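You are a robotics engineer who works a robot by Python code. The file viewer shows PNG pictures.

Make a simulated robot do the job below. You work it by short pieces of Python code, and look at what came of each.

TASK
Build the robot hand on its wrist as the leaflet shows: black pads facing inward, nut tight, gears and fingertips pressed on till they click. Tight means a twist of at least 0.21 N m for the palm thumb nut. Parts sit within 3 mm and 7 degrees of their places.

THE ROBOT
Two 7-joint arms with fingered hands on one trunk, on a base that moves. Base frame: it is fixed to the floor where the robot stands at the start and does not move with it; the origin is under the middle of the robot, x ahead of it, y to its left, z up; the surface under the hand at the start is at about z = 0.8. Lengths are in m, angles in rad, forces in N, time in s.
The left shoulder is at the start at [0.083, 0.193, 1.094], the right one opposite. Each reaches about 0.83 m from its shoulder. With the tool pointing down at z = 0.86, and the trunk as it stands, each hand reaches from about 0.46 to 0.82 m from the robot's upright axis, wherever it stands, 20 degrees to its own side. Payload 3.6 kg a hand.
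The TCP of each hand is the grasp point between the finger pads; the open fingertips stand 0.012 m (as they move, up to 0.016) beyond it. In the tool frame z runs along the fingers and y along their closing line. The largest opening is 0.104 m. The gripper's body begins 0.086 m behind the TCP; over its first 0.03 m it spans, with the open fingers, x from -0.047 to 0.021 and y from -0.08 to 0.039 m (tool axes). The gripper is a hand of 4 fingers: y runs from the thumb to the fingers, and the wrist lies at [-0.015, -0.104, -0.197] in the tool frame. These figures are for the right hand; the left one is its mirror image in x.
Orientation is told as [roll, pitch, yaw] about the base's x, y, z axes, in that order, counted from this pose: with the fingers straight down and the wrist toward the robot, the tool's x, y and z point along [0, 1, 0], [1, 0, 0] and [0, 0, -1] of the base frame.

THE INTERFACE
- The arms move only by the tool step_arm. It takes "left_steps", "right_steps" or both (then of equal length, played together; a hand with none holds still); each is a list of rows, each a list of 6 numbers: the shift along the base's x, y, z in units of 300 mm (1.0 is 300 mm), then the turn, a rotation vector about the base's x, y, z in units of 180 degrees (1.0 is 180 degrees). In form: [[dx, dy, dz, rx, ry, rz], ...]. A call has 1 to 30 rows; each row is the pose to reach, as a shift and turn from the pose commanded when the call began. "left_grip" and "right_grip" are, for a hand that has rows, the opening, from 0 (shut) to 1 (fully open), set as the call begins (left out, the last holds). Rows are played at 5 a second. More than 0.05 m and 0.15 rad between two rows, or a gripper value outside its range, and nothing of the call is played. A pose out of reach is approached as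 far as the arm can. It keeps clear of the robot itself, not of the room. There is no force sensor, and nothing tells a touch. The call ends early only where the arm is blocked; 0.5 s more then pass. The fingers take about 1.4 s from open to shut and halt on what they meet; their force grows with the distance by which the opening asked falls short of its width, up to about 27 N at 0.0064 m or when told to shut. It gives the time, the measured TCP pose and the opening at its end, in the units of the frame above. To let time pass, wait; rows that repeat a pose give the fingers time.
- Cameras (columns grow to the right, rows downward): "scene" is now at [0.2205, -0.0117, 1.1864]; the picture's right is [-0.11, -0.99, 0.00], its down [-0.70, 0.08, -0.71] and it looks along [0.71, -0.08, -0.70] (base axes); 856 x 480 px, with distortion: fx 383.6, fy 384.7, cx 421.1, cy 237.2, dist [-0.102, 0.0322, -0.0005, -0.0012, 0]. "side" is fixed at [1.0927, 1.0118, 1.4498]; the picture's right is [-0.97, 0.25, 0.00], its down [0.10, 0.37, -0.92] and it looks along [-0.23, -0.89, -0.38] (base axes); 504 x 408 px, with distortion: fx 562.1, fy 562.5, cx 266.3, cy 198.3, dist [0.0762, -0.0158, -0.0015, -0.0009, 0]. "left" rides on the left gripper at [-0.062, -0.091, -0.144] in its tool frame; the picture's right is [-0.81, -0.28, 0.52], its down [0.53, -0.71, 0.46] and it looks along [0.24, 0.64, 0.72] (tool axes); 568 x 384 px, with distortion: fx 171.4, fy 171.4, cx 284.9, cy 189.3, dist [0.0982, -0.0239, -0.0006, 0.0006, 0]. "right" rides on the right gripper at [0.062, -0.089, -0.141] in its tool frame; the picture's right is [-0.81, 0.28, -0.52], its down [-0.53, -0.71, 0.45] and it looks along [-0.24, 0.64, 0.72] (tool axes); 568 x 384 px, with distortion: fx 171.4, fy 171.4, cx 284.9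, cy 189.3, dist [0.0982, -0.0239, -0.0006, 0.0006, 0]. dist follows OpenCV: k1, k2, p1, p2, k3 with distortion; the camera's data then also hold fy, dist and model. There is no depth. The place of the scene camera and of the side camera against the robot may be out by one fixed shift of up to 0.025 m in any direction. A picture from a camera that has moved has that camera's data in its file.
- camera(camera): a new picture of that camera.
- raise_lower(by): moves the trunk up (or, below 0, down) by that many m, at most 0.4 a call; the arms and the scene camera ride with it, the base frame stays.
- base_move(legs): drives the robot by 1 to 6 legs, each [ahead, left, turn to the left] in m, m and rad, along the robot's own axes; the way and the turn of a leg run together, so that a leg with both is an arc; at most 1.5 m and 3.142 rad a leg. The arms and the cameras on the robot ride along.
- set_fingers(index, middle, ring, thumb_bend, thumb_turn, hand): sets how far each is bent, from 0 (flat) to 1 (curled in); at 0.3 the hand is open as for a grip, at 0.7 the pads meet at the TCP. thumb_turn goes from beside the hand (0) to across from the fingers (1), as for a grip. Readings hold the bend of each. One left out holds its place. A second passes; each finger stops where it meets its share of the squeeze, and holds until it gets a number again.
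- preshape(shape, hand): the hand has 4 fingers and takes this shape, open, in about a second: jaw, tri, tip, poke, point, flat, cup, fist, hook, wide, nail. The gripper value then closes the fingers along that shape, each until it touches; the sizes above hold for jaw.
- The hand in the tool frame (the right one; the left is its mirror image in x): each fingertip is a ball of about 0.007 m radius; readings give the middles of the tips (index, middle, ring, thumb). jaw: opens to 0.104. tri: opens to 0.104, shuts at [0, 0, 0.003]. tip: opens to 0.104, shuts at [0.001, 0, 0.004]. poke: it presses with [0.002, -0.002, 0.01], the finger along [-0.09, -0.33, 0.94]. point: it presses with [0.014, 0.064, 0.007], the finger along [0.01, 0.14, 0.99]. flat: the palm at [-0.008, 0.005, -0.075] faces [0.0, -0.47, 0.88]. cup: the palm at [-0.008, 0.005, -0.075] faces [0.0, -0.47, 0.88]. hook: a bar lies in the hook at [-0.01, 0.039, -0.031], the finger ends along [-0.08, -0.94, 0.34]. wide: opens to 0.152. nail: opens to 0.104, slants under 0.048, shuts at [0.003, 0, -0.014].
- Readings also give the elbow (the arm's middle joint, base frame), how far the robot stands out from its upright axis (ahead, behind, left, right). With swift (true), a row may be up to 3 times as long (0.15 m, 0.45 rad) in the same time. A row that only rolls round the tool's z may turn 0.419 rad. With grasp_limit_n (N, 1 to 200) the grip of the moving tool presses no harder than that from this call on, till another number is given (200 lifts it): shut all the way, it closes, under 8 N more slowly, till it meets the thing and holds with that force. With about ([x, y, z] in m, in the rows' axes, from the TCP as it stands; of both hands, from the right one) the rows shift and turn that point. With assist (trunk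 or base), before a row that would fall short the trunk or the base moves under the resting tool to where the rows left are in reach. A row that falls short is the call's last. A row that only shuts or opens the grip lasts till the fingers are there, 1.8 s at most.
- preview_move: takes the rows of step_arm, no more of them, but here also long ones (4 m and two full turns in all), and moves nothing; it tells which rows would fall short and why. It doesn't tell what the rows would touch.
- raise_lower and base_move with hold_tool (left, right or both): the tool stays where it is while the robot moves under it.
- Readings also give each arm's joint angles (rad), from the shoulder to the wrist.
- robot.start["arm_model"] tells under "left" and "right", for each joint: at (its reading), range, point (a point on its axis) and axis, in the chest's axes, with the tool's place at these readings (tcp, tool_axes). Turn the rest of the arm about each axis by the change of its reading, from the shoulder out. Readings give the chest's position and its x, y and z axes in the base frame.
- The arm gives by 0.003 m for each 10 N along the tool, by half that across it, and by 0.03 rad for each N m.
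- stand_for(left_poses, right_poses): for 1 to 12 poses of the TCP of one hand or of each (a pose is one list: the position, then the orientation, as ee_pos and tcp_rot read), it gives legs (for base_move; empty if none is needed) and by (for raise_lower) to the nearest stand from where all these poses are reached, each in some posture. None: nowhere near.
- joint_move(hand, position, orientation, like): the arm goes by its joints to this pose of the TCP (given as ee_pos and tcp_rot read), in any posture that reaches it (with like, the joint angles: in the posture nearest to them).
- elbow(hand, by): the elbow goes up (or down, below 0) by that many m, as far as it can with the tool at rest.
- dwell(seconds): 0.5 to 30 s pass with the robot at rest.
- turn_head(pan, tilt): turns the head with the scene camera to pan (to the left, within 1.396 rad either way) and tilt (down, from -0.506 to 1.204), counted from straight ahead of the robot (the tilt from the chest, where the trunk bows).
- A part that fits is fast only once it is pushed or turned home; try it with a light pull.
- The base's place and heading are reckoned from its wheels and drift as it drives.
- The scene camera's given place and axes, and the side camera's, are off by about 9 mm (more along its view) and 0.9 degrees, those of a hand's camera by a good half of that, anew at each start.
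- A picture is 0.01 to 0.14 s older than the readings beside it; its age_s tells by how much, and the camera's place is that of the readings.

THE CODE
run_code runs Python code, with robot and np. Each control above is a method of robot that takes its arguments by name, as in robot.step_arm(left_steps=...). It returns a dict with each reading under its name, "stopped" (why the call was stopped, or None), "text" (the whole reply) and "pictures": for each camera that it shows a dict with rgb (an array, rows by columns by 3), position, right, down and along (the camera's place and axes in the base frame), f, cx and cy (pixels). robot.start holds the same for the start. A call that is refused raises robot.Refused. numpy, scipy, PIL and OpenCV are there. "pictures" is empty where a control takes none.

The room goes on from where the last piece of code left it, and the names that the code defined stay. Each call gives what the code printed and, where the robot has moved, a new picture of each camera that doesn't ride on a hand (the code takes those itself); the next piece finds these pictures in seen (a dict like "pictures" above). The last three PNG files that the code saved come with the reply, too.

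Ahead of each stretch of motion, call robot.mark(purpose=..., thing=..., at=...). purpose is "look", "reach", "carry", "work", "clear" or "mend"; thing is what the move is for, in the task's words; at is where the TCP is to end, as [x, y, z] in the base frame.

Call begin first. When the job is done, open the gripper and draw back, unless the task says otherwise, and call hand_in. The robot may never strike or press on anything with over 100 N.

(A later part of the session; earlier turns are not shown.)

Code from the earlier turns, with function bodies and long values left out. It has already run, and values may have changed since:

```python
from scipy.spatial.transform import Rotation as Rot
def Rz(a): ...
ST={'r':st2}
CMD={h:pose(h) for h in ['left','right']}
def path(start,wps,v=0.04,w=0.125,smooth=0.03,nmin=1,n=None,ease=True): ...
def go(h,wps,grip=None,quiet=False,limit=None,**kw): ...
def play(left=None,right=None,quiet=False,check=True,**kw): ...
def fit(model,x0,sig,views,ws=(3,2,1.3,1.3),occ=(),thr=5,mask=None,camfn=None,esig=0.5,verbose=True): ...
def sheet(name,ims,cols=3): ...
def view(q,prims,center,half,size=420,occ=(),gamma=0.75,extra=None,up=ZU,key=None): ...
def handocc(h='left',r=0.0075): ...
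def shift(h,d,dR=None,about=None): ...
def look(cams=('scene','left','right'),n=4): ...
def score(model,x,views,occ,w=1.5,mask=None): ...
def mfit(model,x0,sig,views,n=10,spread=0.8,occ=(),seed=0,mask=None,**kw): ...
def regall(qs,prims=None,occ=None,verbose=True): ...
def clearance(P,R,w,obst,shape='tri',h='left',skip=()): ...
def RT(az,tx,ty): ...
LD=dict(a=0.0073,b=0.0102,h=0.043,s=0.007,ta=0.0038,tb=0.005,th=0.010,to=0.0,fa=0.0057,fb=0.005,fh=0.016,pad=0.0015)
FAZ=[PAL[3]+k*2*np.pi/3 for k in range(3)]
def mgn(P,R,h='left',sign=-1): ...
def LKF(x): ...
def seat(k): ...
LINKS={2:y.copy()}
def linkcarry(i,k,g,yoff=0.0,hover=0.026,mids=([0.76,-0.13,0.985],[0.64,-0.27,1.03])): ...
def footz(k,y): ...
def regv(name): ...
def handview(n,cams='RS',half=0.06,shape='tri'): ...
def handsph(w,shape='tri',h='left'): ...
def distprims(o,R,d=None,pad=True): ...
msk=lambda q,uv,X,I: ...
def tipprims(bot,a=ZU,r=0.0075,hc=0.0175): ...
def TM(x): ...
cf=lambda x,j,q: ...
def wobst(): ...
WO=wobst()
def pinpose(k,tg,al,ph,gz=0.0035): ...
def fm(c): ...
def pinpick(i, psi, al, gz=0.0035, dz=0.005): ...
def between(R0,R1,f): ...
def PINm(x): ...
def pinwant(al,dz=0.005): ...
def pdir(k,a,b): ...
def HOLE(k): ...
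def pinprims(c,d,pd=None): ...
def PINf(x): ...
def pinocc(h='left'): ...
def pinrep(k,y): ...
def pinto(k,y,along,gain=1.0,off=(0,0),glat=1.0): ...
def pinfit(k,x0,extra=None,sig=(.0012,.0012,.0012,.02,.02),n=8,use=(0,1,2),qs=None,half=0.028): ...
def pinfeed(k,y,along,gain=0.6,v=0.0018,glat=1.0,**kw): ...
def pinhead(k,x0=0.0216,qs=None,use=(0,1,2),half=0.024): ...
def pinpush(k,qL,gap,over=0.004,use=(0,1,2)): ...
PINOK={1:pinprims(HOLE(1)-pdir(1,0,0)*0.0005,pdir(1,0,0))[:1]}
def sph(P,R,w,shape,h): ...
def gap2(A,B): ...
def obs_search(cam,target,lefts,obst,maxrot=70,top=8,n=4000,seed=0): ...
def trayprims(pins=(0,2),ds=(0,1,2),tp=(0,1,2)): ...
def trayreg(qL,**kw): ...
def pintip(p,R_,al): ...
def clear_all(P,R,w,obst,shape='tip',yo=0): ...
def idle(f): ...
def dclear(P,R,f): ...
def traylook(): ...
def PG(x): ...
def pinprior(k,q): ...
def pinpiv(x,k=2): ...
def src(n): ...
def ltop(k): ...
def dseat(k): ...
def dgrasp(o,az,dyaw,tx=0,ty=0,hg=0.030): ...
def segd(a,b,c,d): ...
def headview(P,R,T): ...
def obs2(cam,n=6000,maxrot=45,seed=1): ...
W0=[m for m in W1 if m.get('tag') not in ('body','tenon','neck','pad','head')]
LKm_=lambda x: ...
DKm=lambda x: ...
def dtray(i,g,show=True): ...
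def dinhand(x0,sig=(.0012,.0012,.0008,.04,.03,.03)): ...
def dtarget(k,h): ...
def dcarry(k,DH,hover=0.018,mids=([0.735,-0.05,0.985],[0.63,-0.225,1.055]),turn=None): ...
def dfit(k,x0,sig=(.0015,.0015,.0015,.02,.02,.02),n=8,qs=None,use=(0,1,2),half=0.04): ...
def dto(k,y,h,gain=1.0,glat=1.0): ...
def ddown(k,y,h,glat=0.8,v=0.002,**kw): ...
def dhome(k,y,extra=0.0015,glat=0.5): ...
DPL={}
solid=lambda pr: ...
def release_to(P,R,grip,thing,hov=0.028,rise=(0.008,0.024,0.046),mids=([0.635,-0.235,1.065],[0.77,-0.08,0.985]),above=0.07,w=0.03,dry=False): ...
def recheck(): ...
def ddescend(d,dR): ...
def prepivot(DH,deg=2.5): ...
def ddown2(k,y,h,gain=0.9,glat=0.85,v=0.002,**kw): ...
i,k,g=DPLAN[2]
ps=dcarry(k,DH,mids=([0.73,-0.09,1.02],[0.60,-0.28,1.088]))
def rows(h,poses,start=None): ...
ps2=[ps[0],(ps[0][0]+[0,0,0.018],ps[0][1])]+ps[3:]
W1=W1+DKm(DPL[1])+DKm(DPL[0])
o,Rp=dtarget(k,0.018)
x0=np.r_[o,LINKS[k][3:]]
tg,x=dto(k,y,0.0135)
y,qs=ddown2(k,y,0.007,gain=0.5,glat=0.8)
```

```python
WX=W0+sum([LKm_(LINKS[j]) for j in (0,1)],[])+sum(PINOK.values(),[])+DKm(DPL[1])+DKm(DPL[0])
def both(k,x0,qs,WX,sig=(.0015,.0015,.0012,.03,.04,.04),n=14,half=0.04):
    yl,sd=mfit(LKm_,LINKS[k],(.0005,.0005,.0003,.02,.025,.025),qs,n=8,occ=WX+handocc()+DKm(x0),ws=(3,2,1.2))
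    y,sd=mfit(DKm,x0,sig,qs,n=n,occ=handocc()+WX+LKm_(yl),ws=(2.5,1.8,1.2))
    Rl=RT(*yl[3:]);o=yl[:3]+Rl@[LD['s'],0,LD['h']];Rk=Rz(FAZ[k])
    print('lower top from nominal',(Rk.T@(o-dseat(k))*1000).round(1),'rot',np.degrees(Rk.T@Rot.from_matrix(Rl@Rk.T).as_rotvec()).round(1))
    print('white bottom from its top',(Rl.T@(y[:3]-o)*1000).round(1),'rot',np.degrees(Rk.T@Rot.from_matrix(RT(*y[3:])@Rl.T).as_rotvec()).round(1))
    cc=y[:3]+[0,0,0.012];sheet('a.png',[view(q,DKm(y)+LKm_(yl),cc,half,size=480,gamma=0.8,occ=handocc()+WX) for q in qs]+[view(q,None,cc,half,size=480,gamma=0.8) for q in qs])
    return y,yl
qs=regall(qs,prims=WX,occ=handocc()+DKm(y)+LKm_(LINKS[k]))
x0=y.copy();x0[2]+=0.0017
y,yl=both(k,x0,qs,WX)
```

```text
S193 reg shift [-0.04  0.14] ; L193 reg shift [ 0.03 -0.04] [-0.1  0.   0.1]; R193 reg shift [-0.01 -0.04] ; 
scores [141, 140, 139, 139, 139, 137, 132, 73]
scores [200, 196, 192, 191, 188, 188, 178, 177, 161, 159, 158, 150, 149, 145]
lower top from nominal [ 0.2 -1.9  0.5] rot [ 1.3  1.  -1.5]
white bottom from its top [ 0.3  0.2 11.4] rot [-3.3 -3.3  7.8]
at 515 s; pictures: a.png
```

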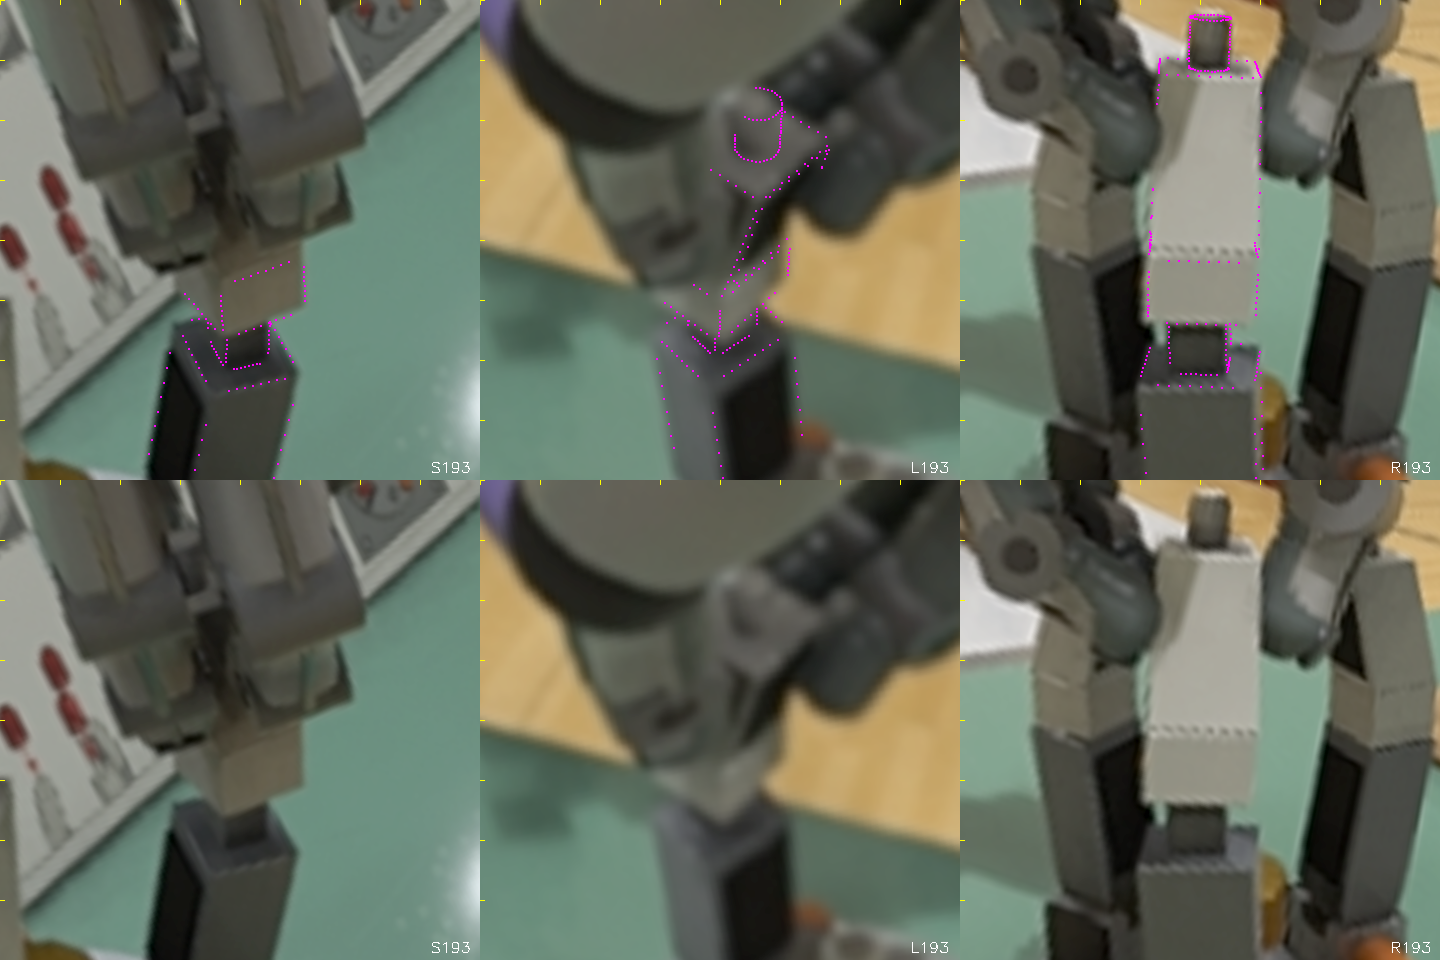

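```python
y0=y.copy();y0[2]-=0.0024     # where it would hang without the load
tg,x=dto(k,y0,0.0135,gain=0.8,glat=0.7)
robot.mark(purpose='mend',thing='square the white upper link over its tenon',at=[float(v) for v in tg[0]])
up=shift('left',[0,0,0.0038])
play(left=[up]+path(up,[tg],v=0.002,w=0.04,ease=False))
print(ST['r']['left_fingertips'])
qs=regall(look(n=6),prims=WX,occ=handocc()+DKm(x)+LKm_(LINKS[k]))
y,yl=both(k,x,qs,WX,sig=(.0012,.0012,.001,.06,.03,.03))
```

```text
left t 516.0 pos [ 0.5862 -0.3591  1.0226] err mm [-1.8 -0.3  0.9] rot err deg [ 0.23  0.35 -0.11] w 0.0127 chest [0.2288, -0.208, 1.0929]
[[-0.0094, 0.012, 0.0031], [0.0085, 0.0119, 0.0038], [0.0258, -0.0049, -0.0635], [-0.001, -0.0137, 0.0034]]
snap 194
S194 reg shift [-0.13 -1.12] ; L194 reg shift [-0.03 -0.74] [0.7 0.1 0.9]; R194 reg shift [-0.    0.34] ; 
scores [143, 142, 142, 142, 141, 137, 136, 110]
scores [198, 196, 194, 189, 182, 179, 177, 175, 170, 169, 168, 150, 150, 144]
lower top from nominal [-1.  -0.1  1.4] rot [ 0.9 -1.1  0.9]
white bottom from its top [-0.4 -0.5 12.5] rot [-1.4  0.8  5.8]
at 516 s; pictures: scene, side, a.png
```

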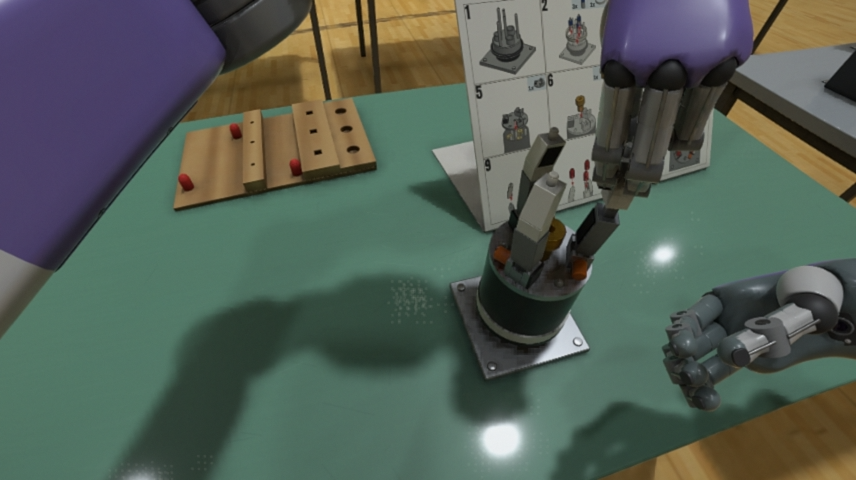

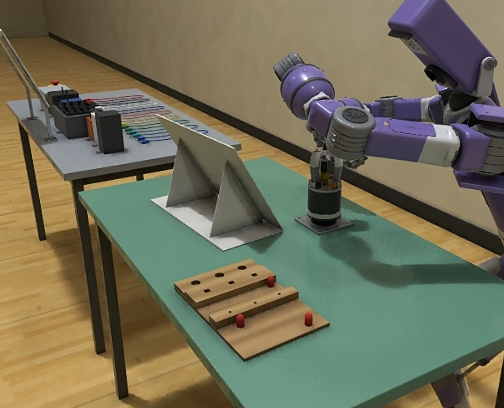

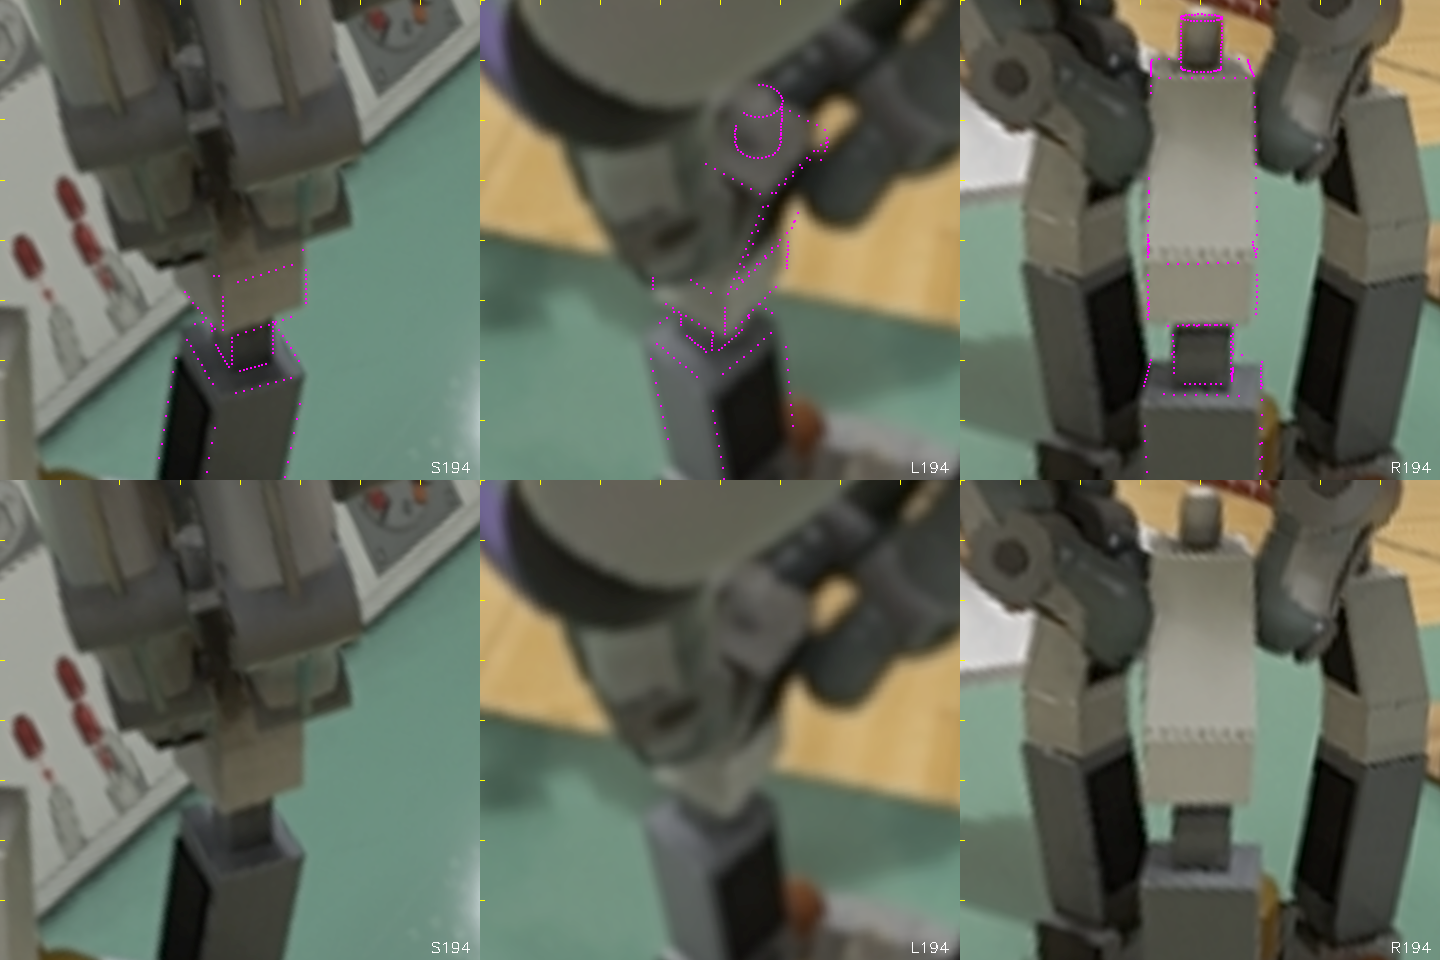

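```python
occ=handocc()+WX+LKm_(yl)
for use in ((0,2),(1,),(0,1,2)):
    out=[]
    for a in (-4,0,4,8,12,16,20):
        x0=y.copy();x0[3]=FAZ[k]+np.radians(a)
        best_=None
        for t in range(3):
            xx=x0.copy();xx[:3]+=np.random.default_rng(t).normal(size=3)*0.0005*(t>0)
            y_,sd=fit(DKm,xx,(.001,.001,.001,.001,.02,.02),[qs[j] for j in use],ws=(2,1.5,1.2),occ=occ,verbose=False)
            s=score(DKm,y_,[qs[j] for j in use],occ)
            if best_ is None or s>best_[0]: best_=(s,y_)
        out.append((a,round(best_[0])))
    print(use,out)
cc=y[:3]+[0,0,0.018]
sheet('a.png',[view(q,None,cc,0.032,size=640,gamma=0.7) for q in qs]+[view(q,DKm(y),cc,0.032,size=640,gamma=0.7,occ=handocc()) for q in qs])
```

```text
(0, 2) [(-4, 113), (0, 113), (4, 119), (8, 124), (12, 134), (16, 125), (20, 92)]
(1,) [(-4, 54), (0, 62), (4, 68), (8, 81), (12, 93), (16, 94), (20, 88)]
(0, 1, 2) [(-4, 163), (0, 171), (4, 181), (8, 193), (12, 201), (16, 163), (20, 157)]
at 516 s; pictures: a.png
```

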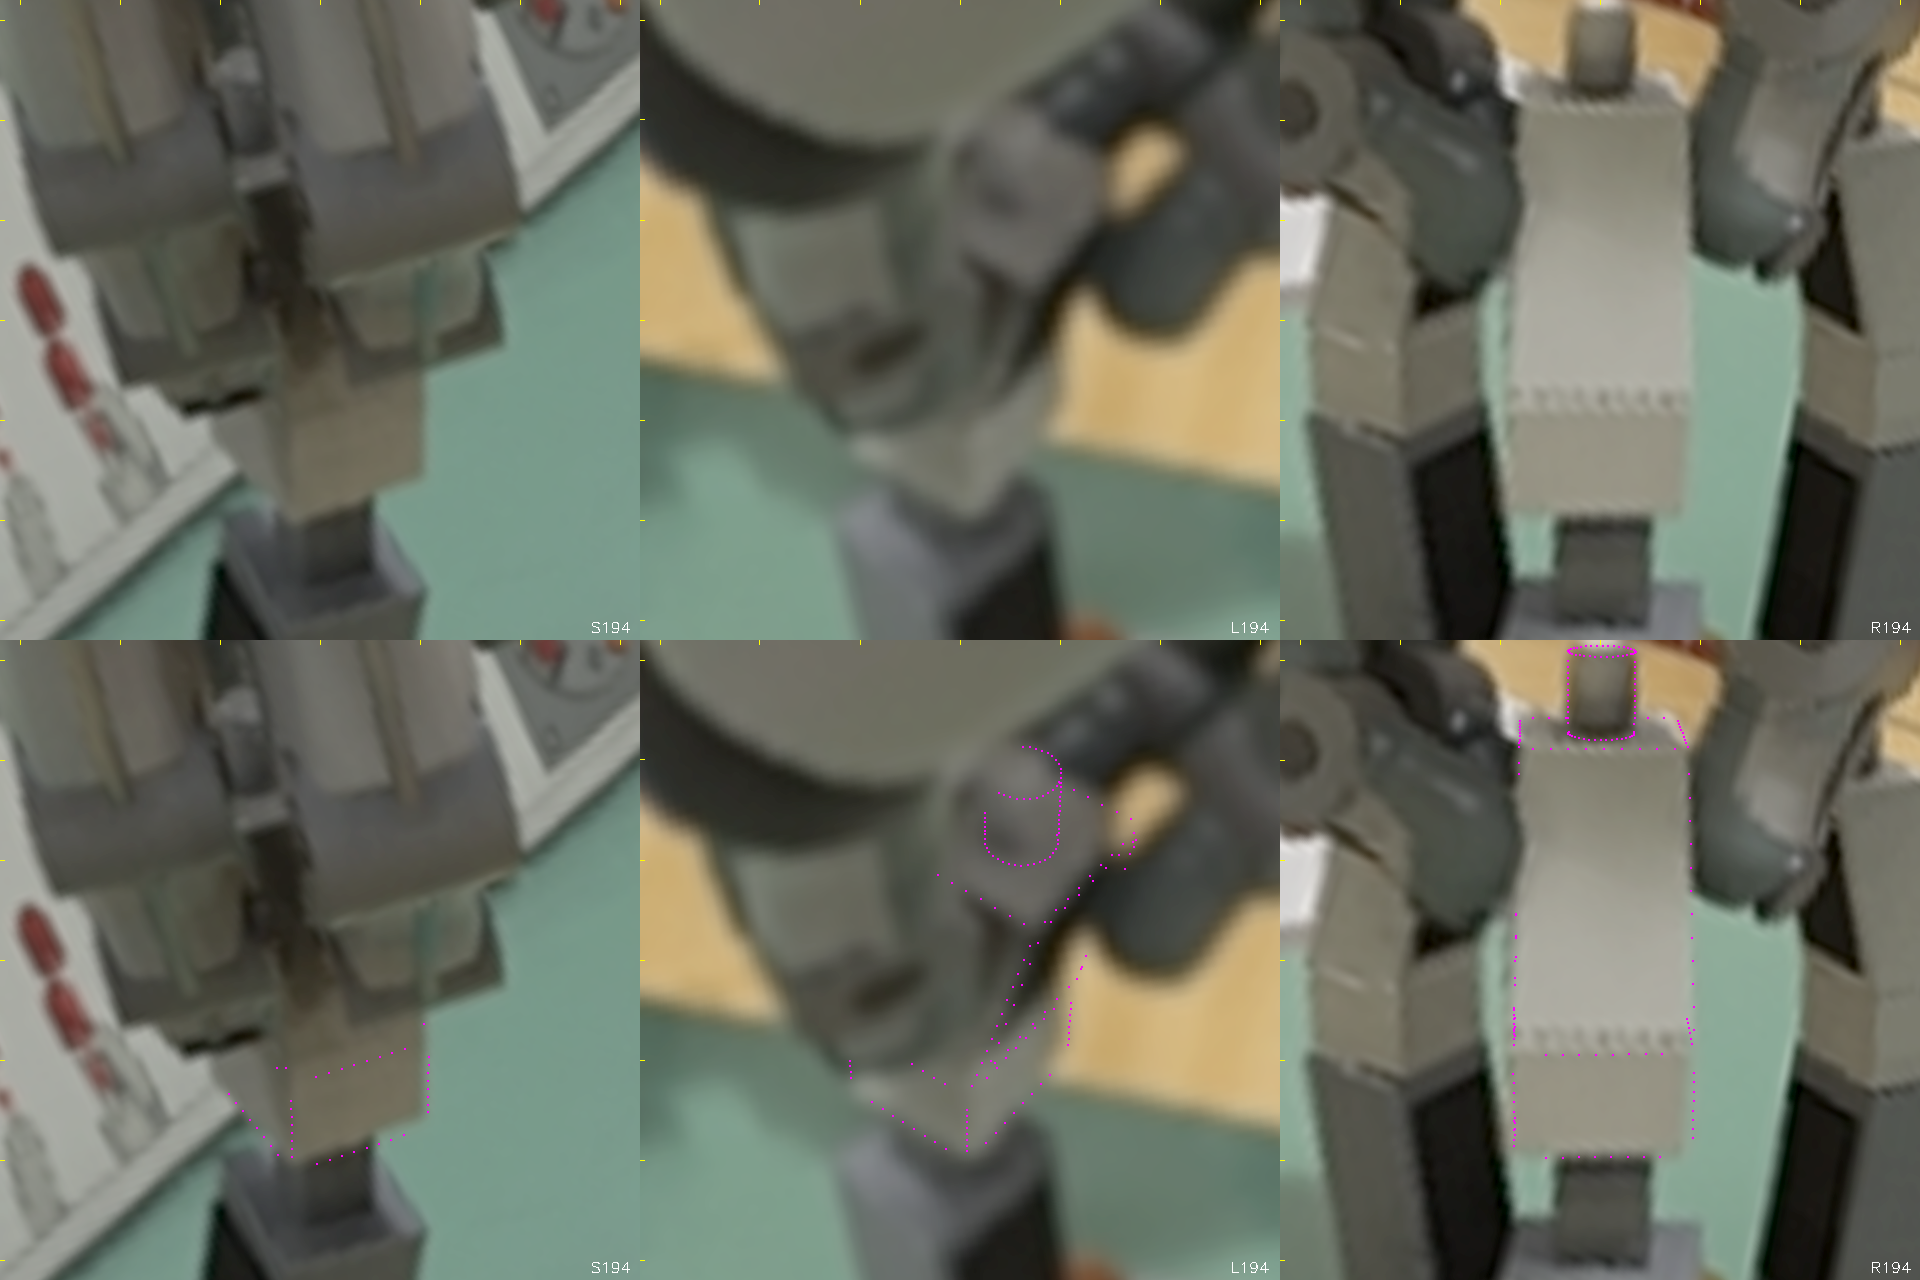

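```python
x0=y.copy();x0[3]=FAZ[k]+np.radians(13)
y,yl=both(k,x0,qs,WX,sig=(.0008,.0008,.0008,.025,.02,.02),n=14,half=0.036)
print(np.degrees(y[3]-FAZ[k]))
```

```text
scores [137, 137, 136, 135, 135, 135, 134, 108]
scores [198, 196, 195, 194, 191, 190, 188, 186, 176, 174, 173, 169, 165, 158]
lower top from nominal [-1.  -0.1  1.4] rot [ 0.8 -1.1  0.9]
white bottom from its top [-0.6 -0.6 12.4] rot [-1.6  1.2  6.6]
7.516149467088428
at 516 s; pictures: a.png
```

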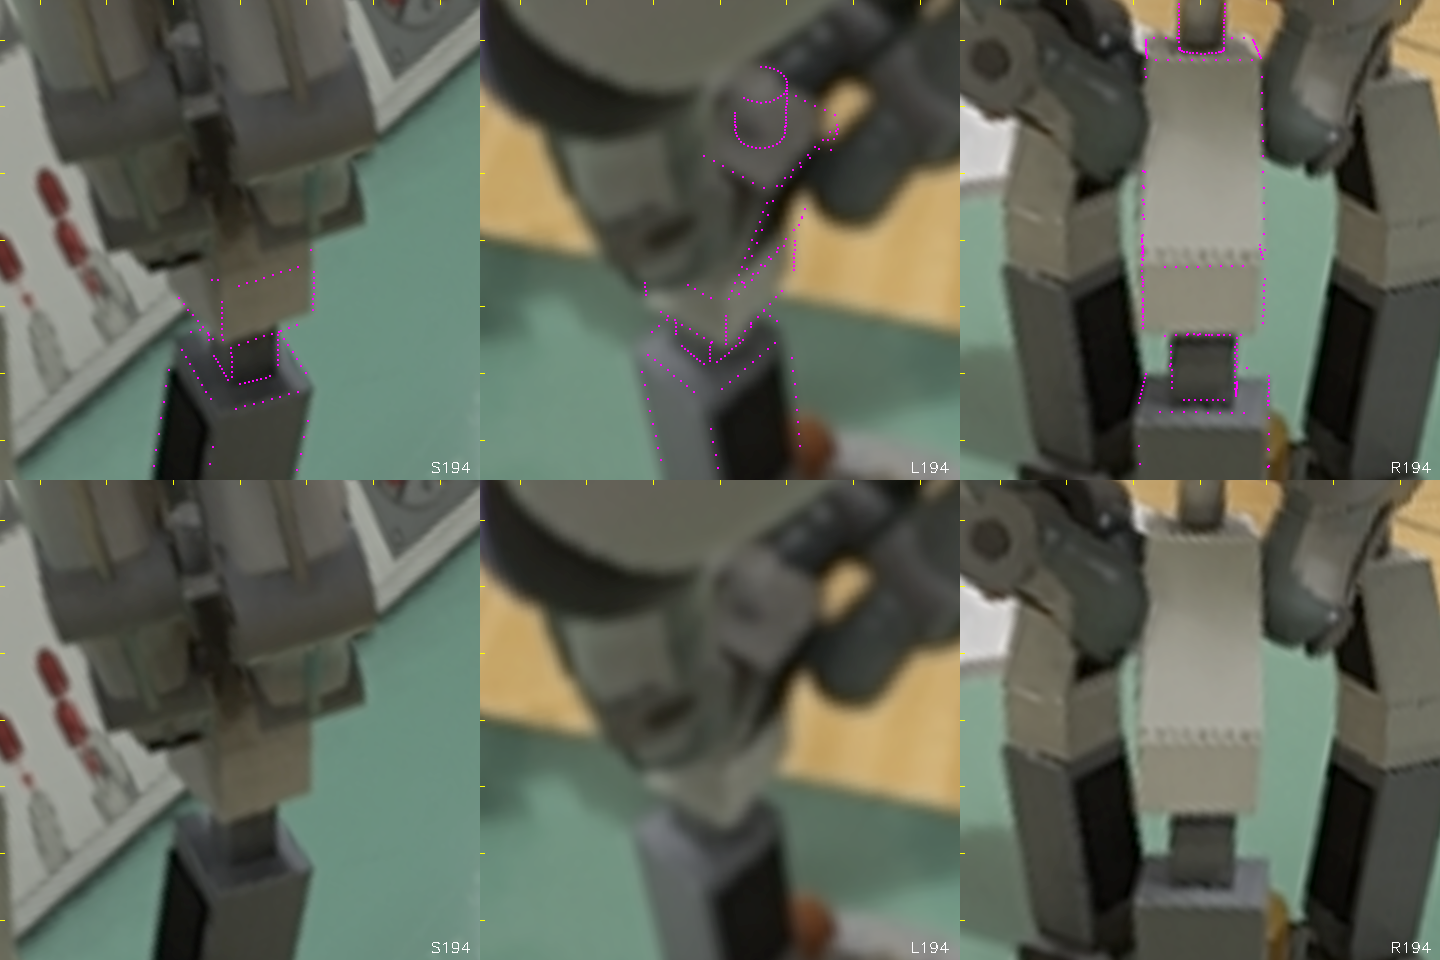

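```python
occ=handocc()+WX+LKm_(yl)
x0=y.copy();x0[3]=FAZ[k]+np.radians(12)
ya,sd=mfit(DKm,x0,(.001,.001,.001,.04,.02,.02),[qs[0],qs[2]],n=14,occ=occ,ws=(2,1.5,1.2))
yb,sd2=mfit(DKm,np.r_[ya[:3],x0[3],ya[4:]],(.0015,.0015,.001,.06,.01,.01),[qs[1]],n=14,occ=occ,ws=(2,1.5,1.2))
Rk=Rz(FAZ[k])
for v,s in ((ya,sd),(yb,sd2)): print((Rk.T@(v[:3]-dseat(k))*1000).round(1),np.degrees(Rk.T@Rot.from_matrix(RT(*v[3:])@Rk.T).as_rotvec()).round(1),np.degrees(s[3]).round(1))
yl2,sd=mfit(LKm_,yl,(.0005,.0005,.0005,.02,.02,.02),[qs[0],qs[2]],n=8,occ=WX+handocc()+DKm(ya),ws=(2,1.5,1.2))
Rl=RT(*yl2[3:]);print('lower',(Rk.T@(yl2[:3]+Rl@[LD['s'],0,LD['h']]-dseat(k))*1000).round(1),np.degrees(Rk.T@Rot.from_matrix(Rl@Rk.T).as_rotvec()).round(1))
sheet('a.png',[view(q,DKm(yb) if q is qs[1] else DKm(ya)+LKm_(yl2),cc-[0,0,0.004],0.034,size=640,gamma=0.7,occ=handocc()) for q in qs])
```

```text
scores [134, 134, 133, 130, 130, 129, 129, 129, 124, 124, 123, 118, 109, 105]
scores [94, 93, 80, 78, 76, 74, 70, 70, 66, 64, 57, 57, 54, 51]
[-2.8 -2.5 13.4] [-3.1 -0.3 12.2] 0.6
[-1.  -1.3 14.6] [-3.2 -0.  13. ] 1.0
scores [114, 113, 113, 112, 112, 112, 106, 102]
lower [-1.  -0.2  1.5] [ 0.1 -0.9 -0.2]
at 516 s; pictures: a.png
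```

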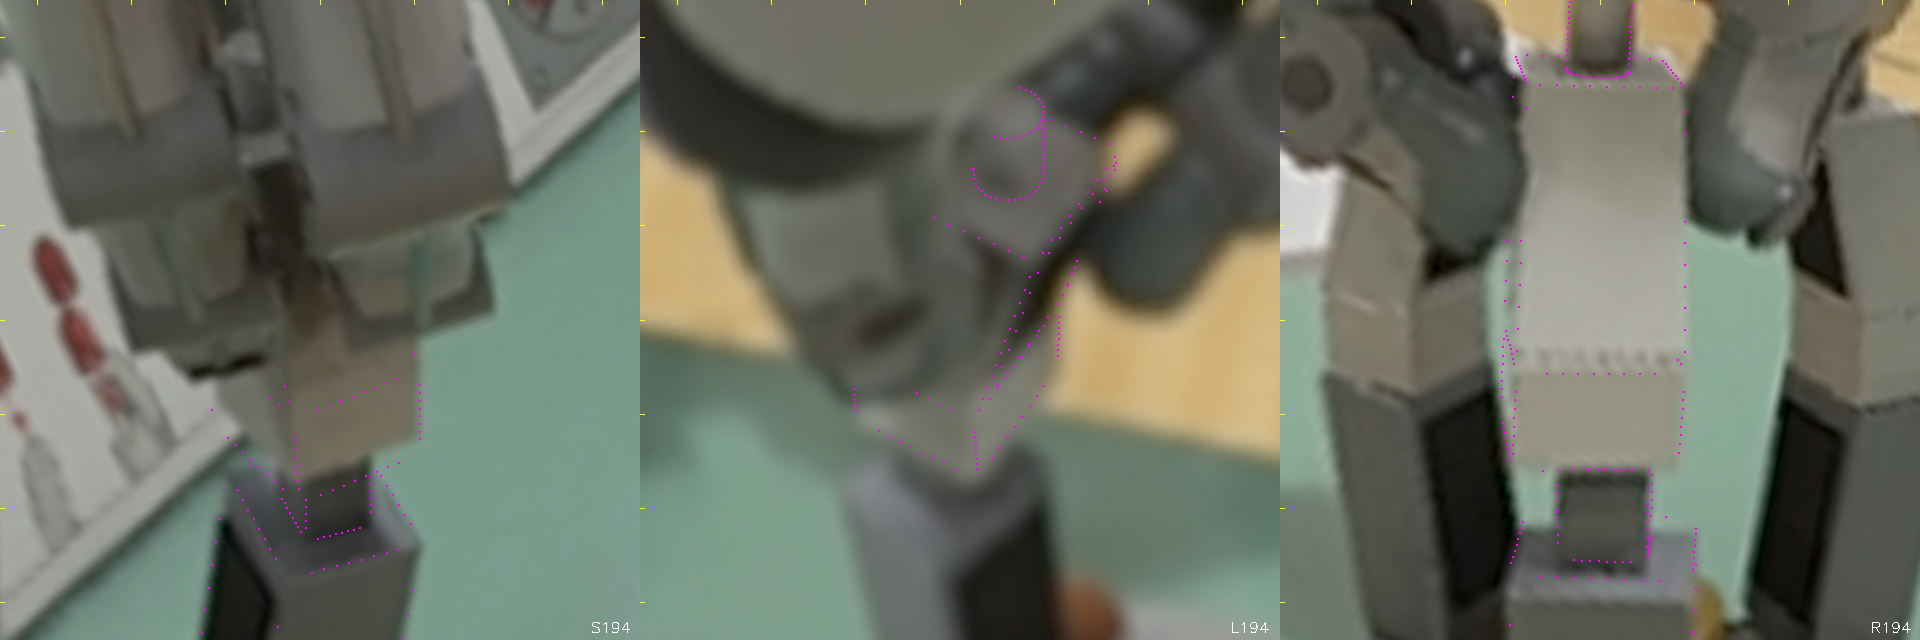

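```python
LC0=LINKS[k].copy()
yl2[2]=LC0[2];yl2[3]=FAZ[k]+np.radians(0.3);LINKS[k]=0.5*(yl2+np.r_[LC0[:3],yl2[3],LC0[4:]]);LINKS[k][[0,1,4,5]]=yl2[[0,1,4,5]]
print(ltop(k),dseat(k))
ya[3]+=np.radians(0.5)
tg,x=dto(k,ya,0.0132)
print(mgn(*tg),mgn(tg[0]-[0,0,0.014],tg[1]),fm(clearance(tg[0]-[0,0,0.014],tg[1],0.031,WO,skip=('link2',))))
go('left',[tg],v=0.002,w=0.08)
print(ST['r']['left_fingertips'])
def yawfit(k,x,qs,WX,yl,rng_=(-6,-2,2,6,10)):
    occ=handocc()+WX+LKm_(yl);Rk=Rz(FAZ[k]);outs=[]
    for use,sg in (((0,2),(.001,.001,.001,.02,.02,.02)),((1,),(.0015,.0015,.001,.025,.012,.012))):
        vs=[qs[j] for j in use];res=[]
        for a in rng_:
            for t in range(3):
                xx=(x if not outs else outs[0]).copy();xx[3]=x[3]+np.radians(a);xx[:3]+=np.random.default_rng(t+a+50).normal(size=3)*0.0008*(t>0)
                y_,sd=fit(DKm,xx,sg,vs,ws=(2.2,1.5,1.2),occ=occ,verbose=False);res.append((score(DKm,y_,vs,occ),y_))
        res.sort(key=lambda r:-r[0]);v=res[0][1];outs.append(v)
        print(use,[(round(s),round(float(np.degrees(v_[3]-FAZ[k])),1)) for s,v_ in res[:6]],(Rk.T@(v[:3]-ltop(k))*1000).round(1),np.degrees(Rk.T@Rot.from_matrix(RT(*v[3:])@RT(*yl[3:]).T).as_rotvec()).round(1))
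    cc=outs[0][:3]+[0,0,0.013]
    sheet('a.png',[view(q,DKm(outs[1]) if q is qs[1] else DKm(outs[0])+LKm_(yl),cc,0.034,size=560,gamma=0.7,occ=handocc()) for q in qs]+[view(q,None,cc,0.034,size=560,gamma=0.7) for q in qs])
    return outs
qs=regall(look(n=6),prims=WX,occ=handocc()+DKm(x)+LKm_(LINKS[k]))
ya,yb=yawfit(k,x,qs,WX,LINKS[k])
```

```text
[ 0.5856 -0.3658  0.977 ] [ 0.5855 -0.3668  0.9762]
0.24 0.27  6.3dBB0
left t 517.2 pos [ 0.5881 -0.3618  1.0234] err mm [-1.1 -0.8  1. ] rot err deg [ 0.31 -0.06 -0.06] w 0.013 chest [0.2286, -0.2079, 1.0933]
[[-0.0094, 0.012, 0.0031], [0.0085, 0.0119, 0.0038], [0.0258, -0.0049, -0.0635], [-0.001, -0.0137, 0.0034]]
snap 195
S195 reg shift [-0.16 -0.99] ; L195 reg shift [-0.05  0.12] [0.6 1.3 1.6]; R195 reg shift [0.02 0.37] ; 
(0, 2) [(144, -4.4), (137, -0.5), (137, 1.1), (136, 0.9), (132, -5.5), (132, -5.5)] [ 1.   0.7 14.4] [ 1.8  2.4 -4.7]
(1,) [(92, 5.3), (91, 2.5), (91, 2.4), (89, -0.4), (89, -0.4), (88, -0.5)] [ 1.7  1.4 12.4] [1.5 2.  5. ]
at 517 s; pictures: scene, side, a.png
```

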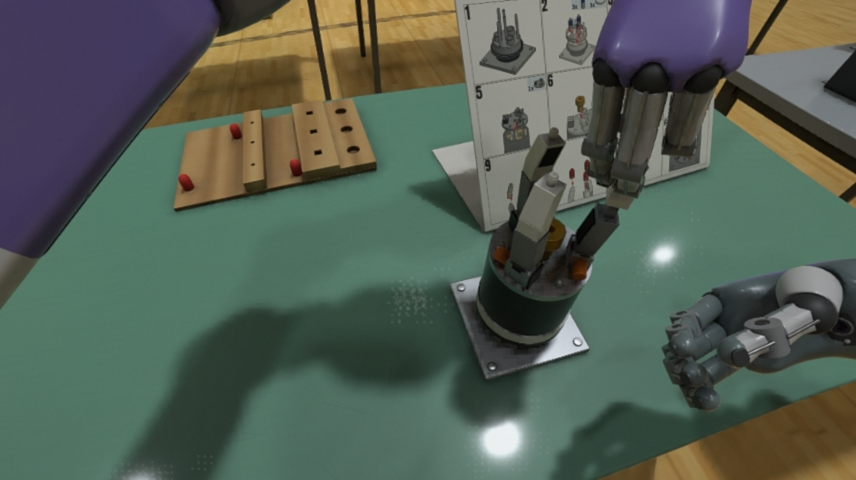

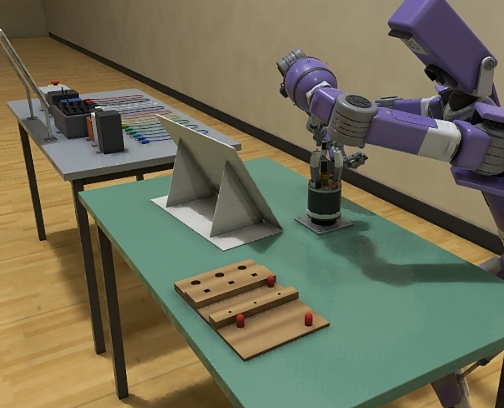

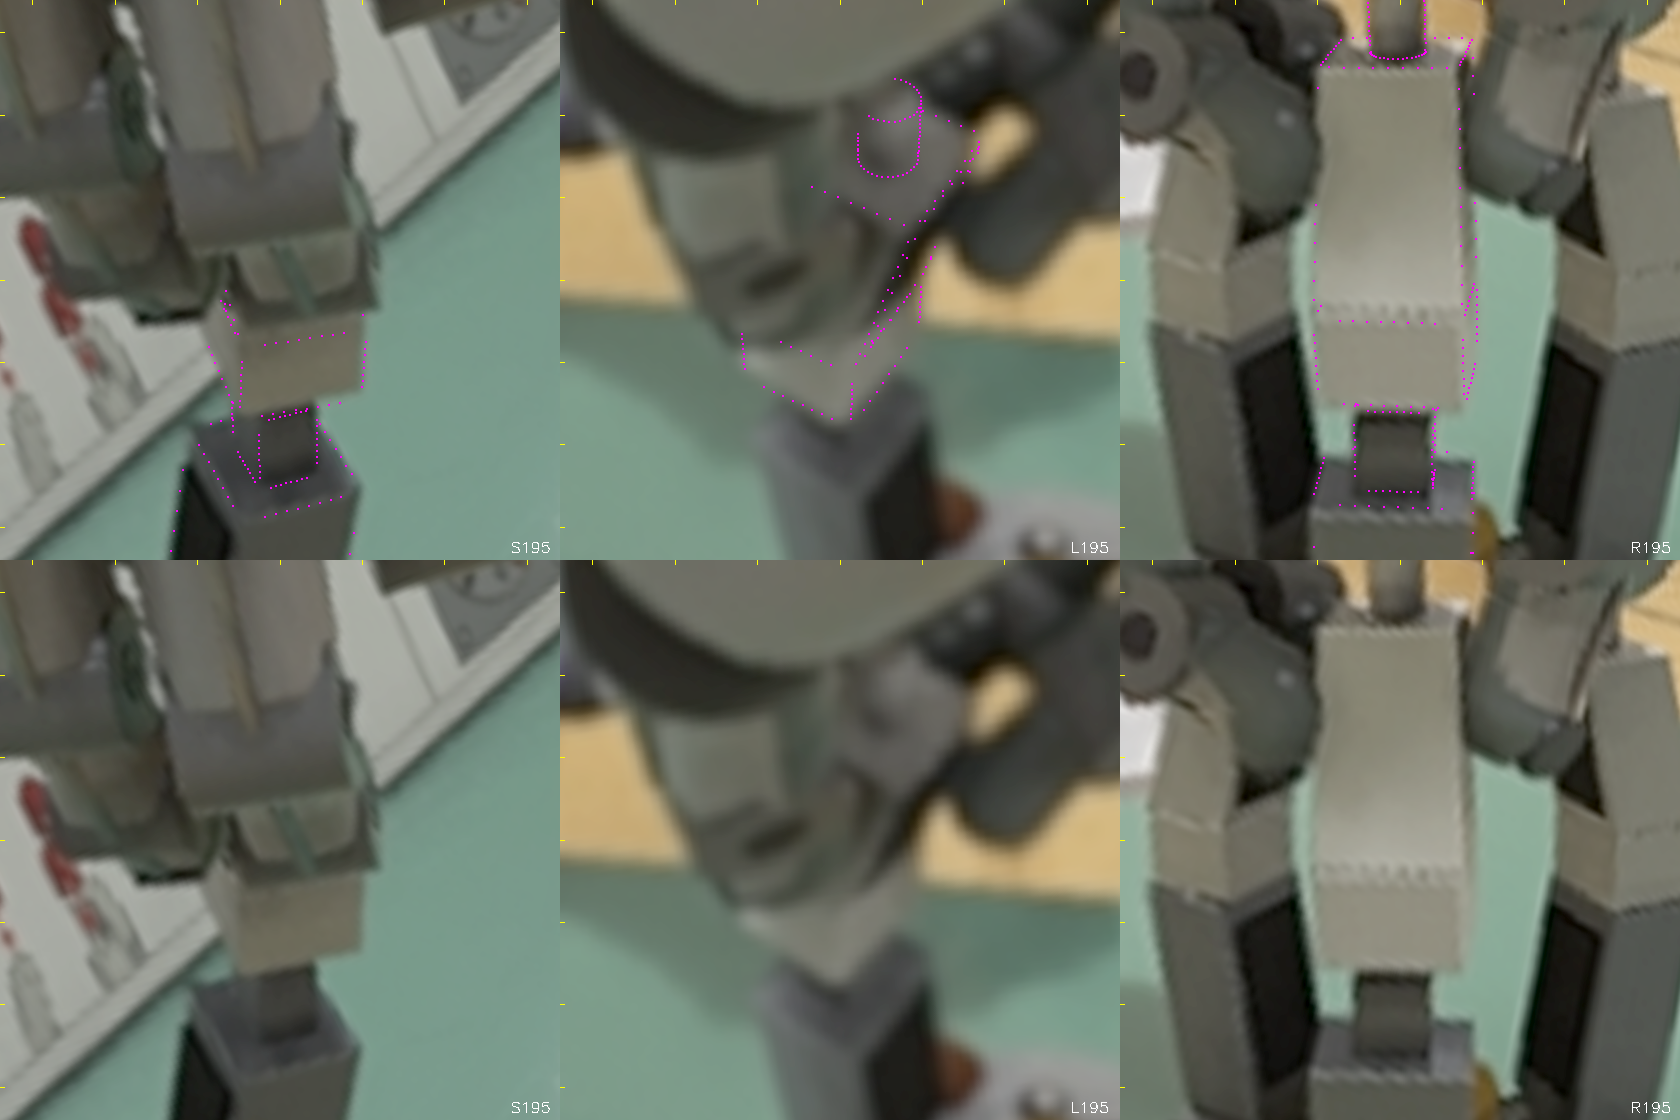

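```python
y=ya.copy();y[3]=LINKS[k][3]-np.radians(3.0)
robot.mark(purpose='carry',thing='white upper link onto its lower link',at=[float(v) for v in CMD['left'][0]-[0,0,0.0145]])
t1,_=dto(k,y,0.0132,0.85,0.85);t2,x=dto(k,y,0.008,0.85,0.85)
play(left=[t1]+path(t1,[t2],v=0.0018,ease=False))
print(ST['r']['left_fingertips'])
qs=regall(look(n=6),prims=WX,occ=handocc()+DKm(x)+LKm_(LINKS[k]))
x[2]+=0.001
ya,yb=yawfit(k,x,qs,WX,LINKS[k],rng_=(-4,0,4))
```

```text
left t 518.4 pos [ 0.5887 -0.3586  1.0153] err mm [-0.9  0.2 -0.4] rot err deg [ 0.41 -0.07 -0.08] w 0.0134 chest [0.2287, -0.208, 1.0933]
[[-0.0082, 0.0118, 0.0032], [0.0085, 0.0119, 0.0038], [0.0258, -0.0049, -0.0635], [0.0, -0.0159, 0.0029]]
snap 196
S196 reg shift [-0.22 -0.9 ] ; L196 reg shift [ 0.87 -0.96] [ 0.3 -0.8  1.6]; R196 reg shift [-0.02  0.35] ; 
(0, 2) [(143, -1.4), (136, -0.4), (135, -0.6), (135, -0.4), (132, 1.6), (132, -3.2)] [ 0.3 -0.2  7.2] [-0.3 -0.8 -1.7]
(1,) [(87, 4.0), (87, 4.0), (86, 4.0), (80, 1.3), (80, 1.5), (79, 1.3)] [1.5 0.8 7.2] [-0.3 -0.6  3.7]
at 518 s; pictures: scene, side, a.png
```

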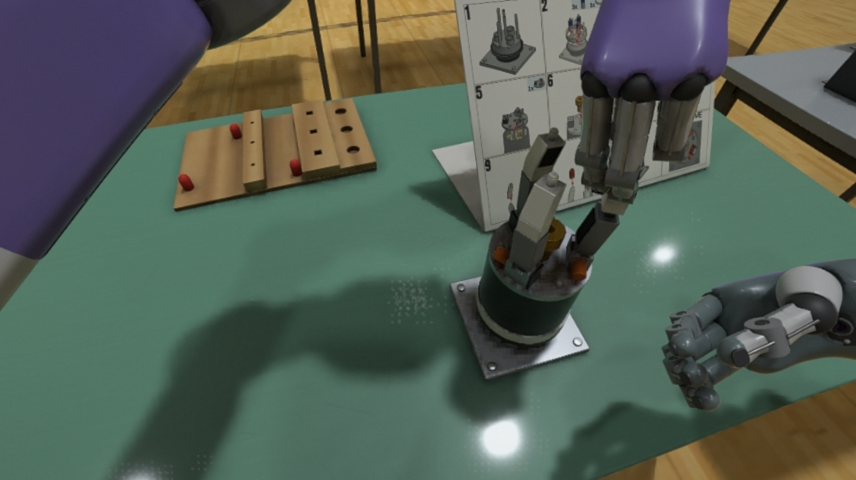

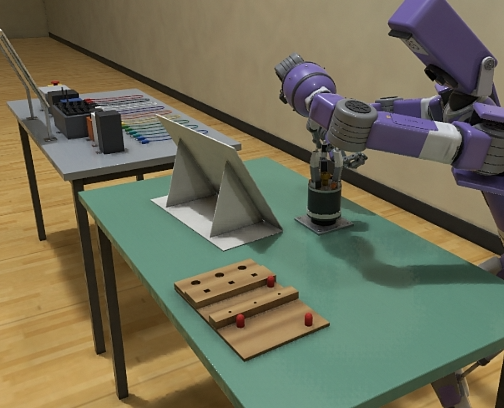

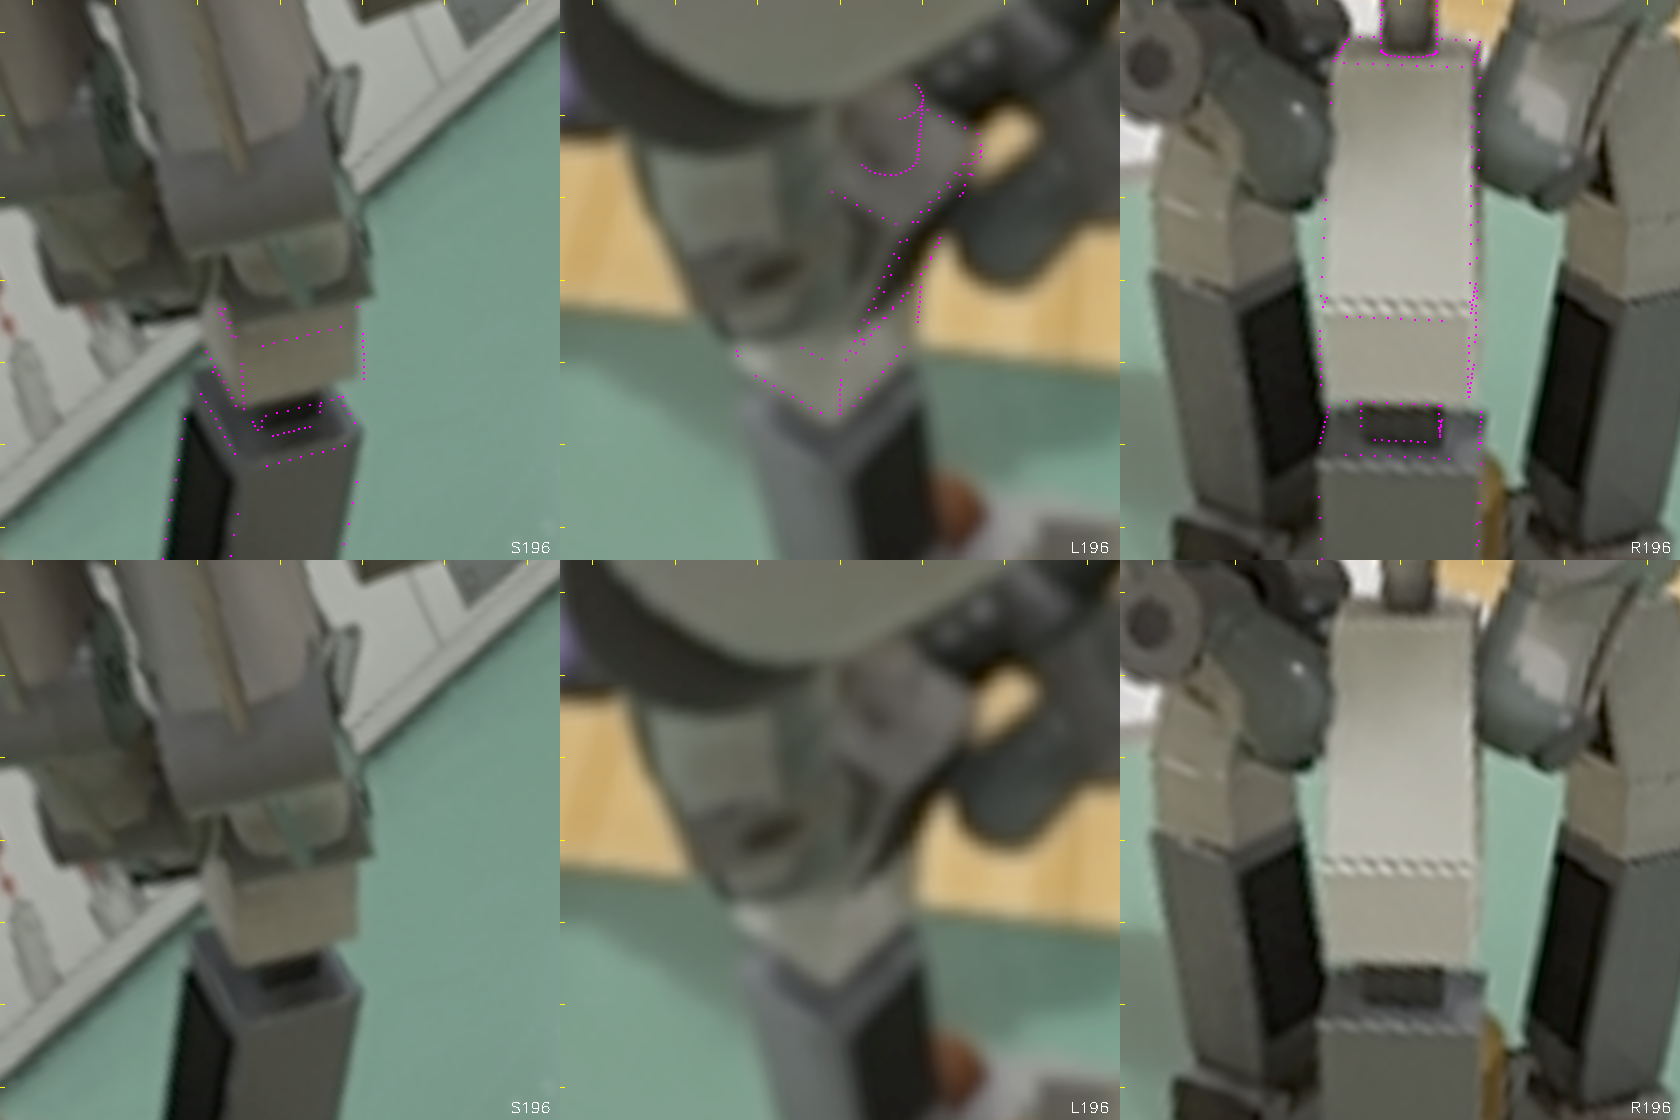

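```python
play(left=path(CMD['left'],[shift('left',[0,0,-0.0088])],v=0.0022,ease=False))
print(ST['r']['left_fingertips'])
x=ya.copy();x[2]=0.9764
qs=regall(look(n=6),prims=WX,occ=handocc()+DKm(x)+LKm_(LINKS[k]))
ya,yb=yawfit(k,x,qs,WX,LINKS[k],rng_=(-2,2))
```

```text
left t 519.8 pos [ 0.5894 -0.359   1.0067] err mm [-0.2 -0.2 -0.2] rot err deg [ 0.41 -0.07 -0.08] w 0.0137 chest [0.2286, -0.208, 1.0933]
[[-0.0082, 0.0118, 0.0032], [0.0087, 0.0115, 0.0031], [0.0258, -0.0049, -0.0635], [0.0, -0.0159, 0.0029]]
snap 197
S197 reg shift [-0.22 -0.91] ; L197 reg shift [ 0.68 -0.83] [ 0.3 -0.5  1.9]; R197 reg shift [-0.08  0.31] ; 
(0, 2) [(130, 0.8), (130, 0.8), (129, 0.9), (126, -0.7), (126, -1.1), (119, -3.2)] [ 1.9 -0.6 -0.5] [-1.4 -3.2  0.5]
(1,) [(73, 1.1), (72, 1.0), (72, 0.9), (61, -2.4), (61, -2.3), (61, -2.3)] [ 2.1 -0.   0.1] [-2.  -2.1  0.8]
at 520 s; pictures: scene, side, a.png
```

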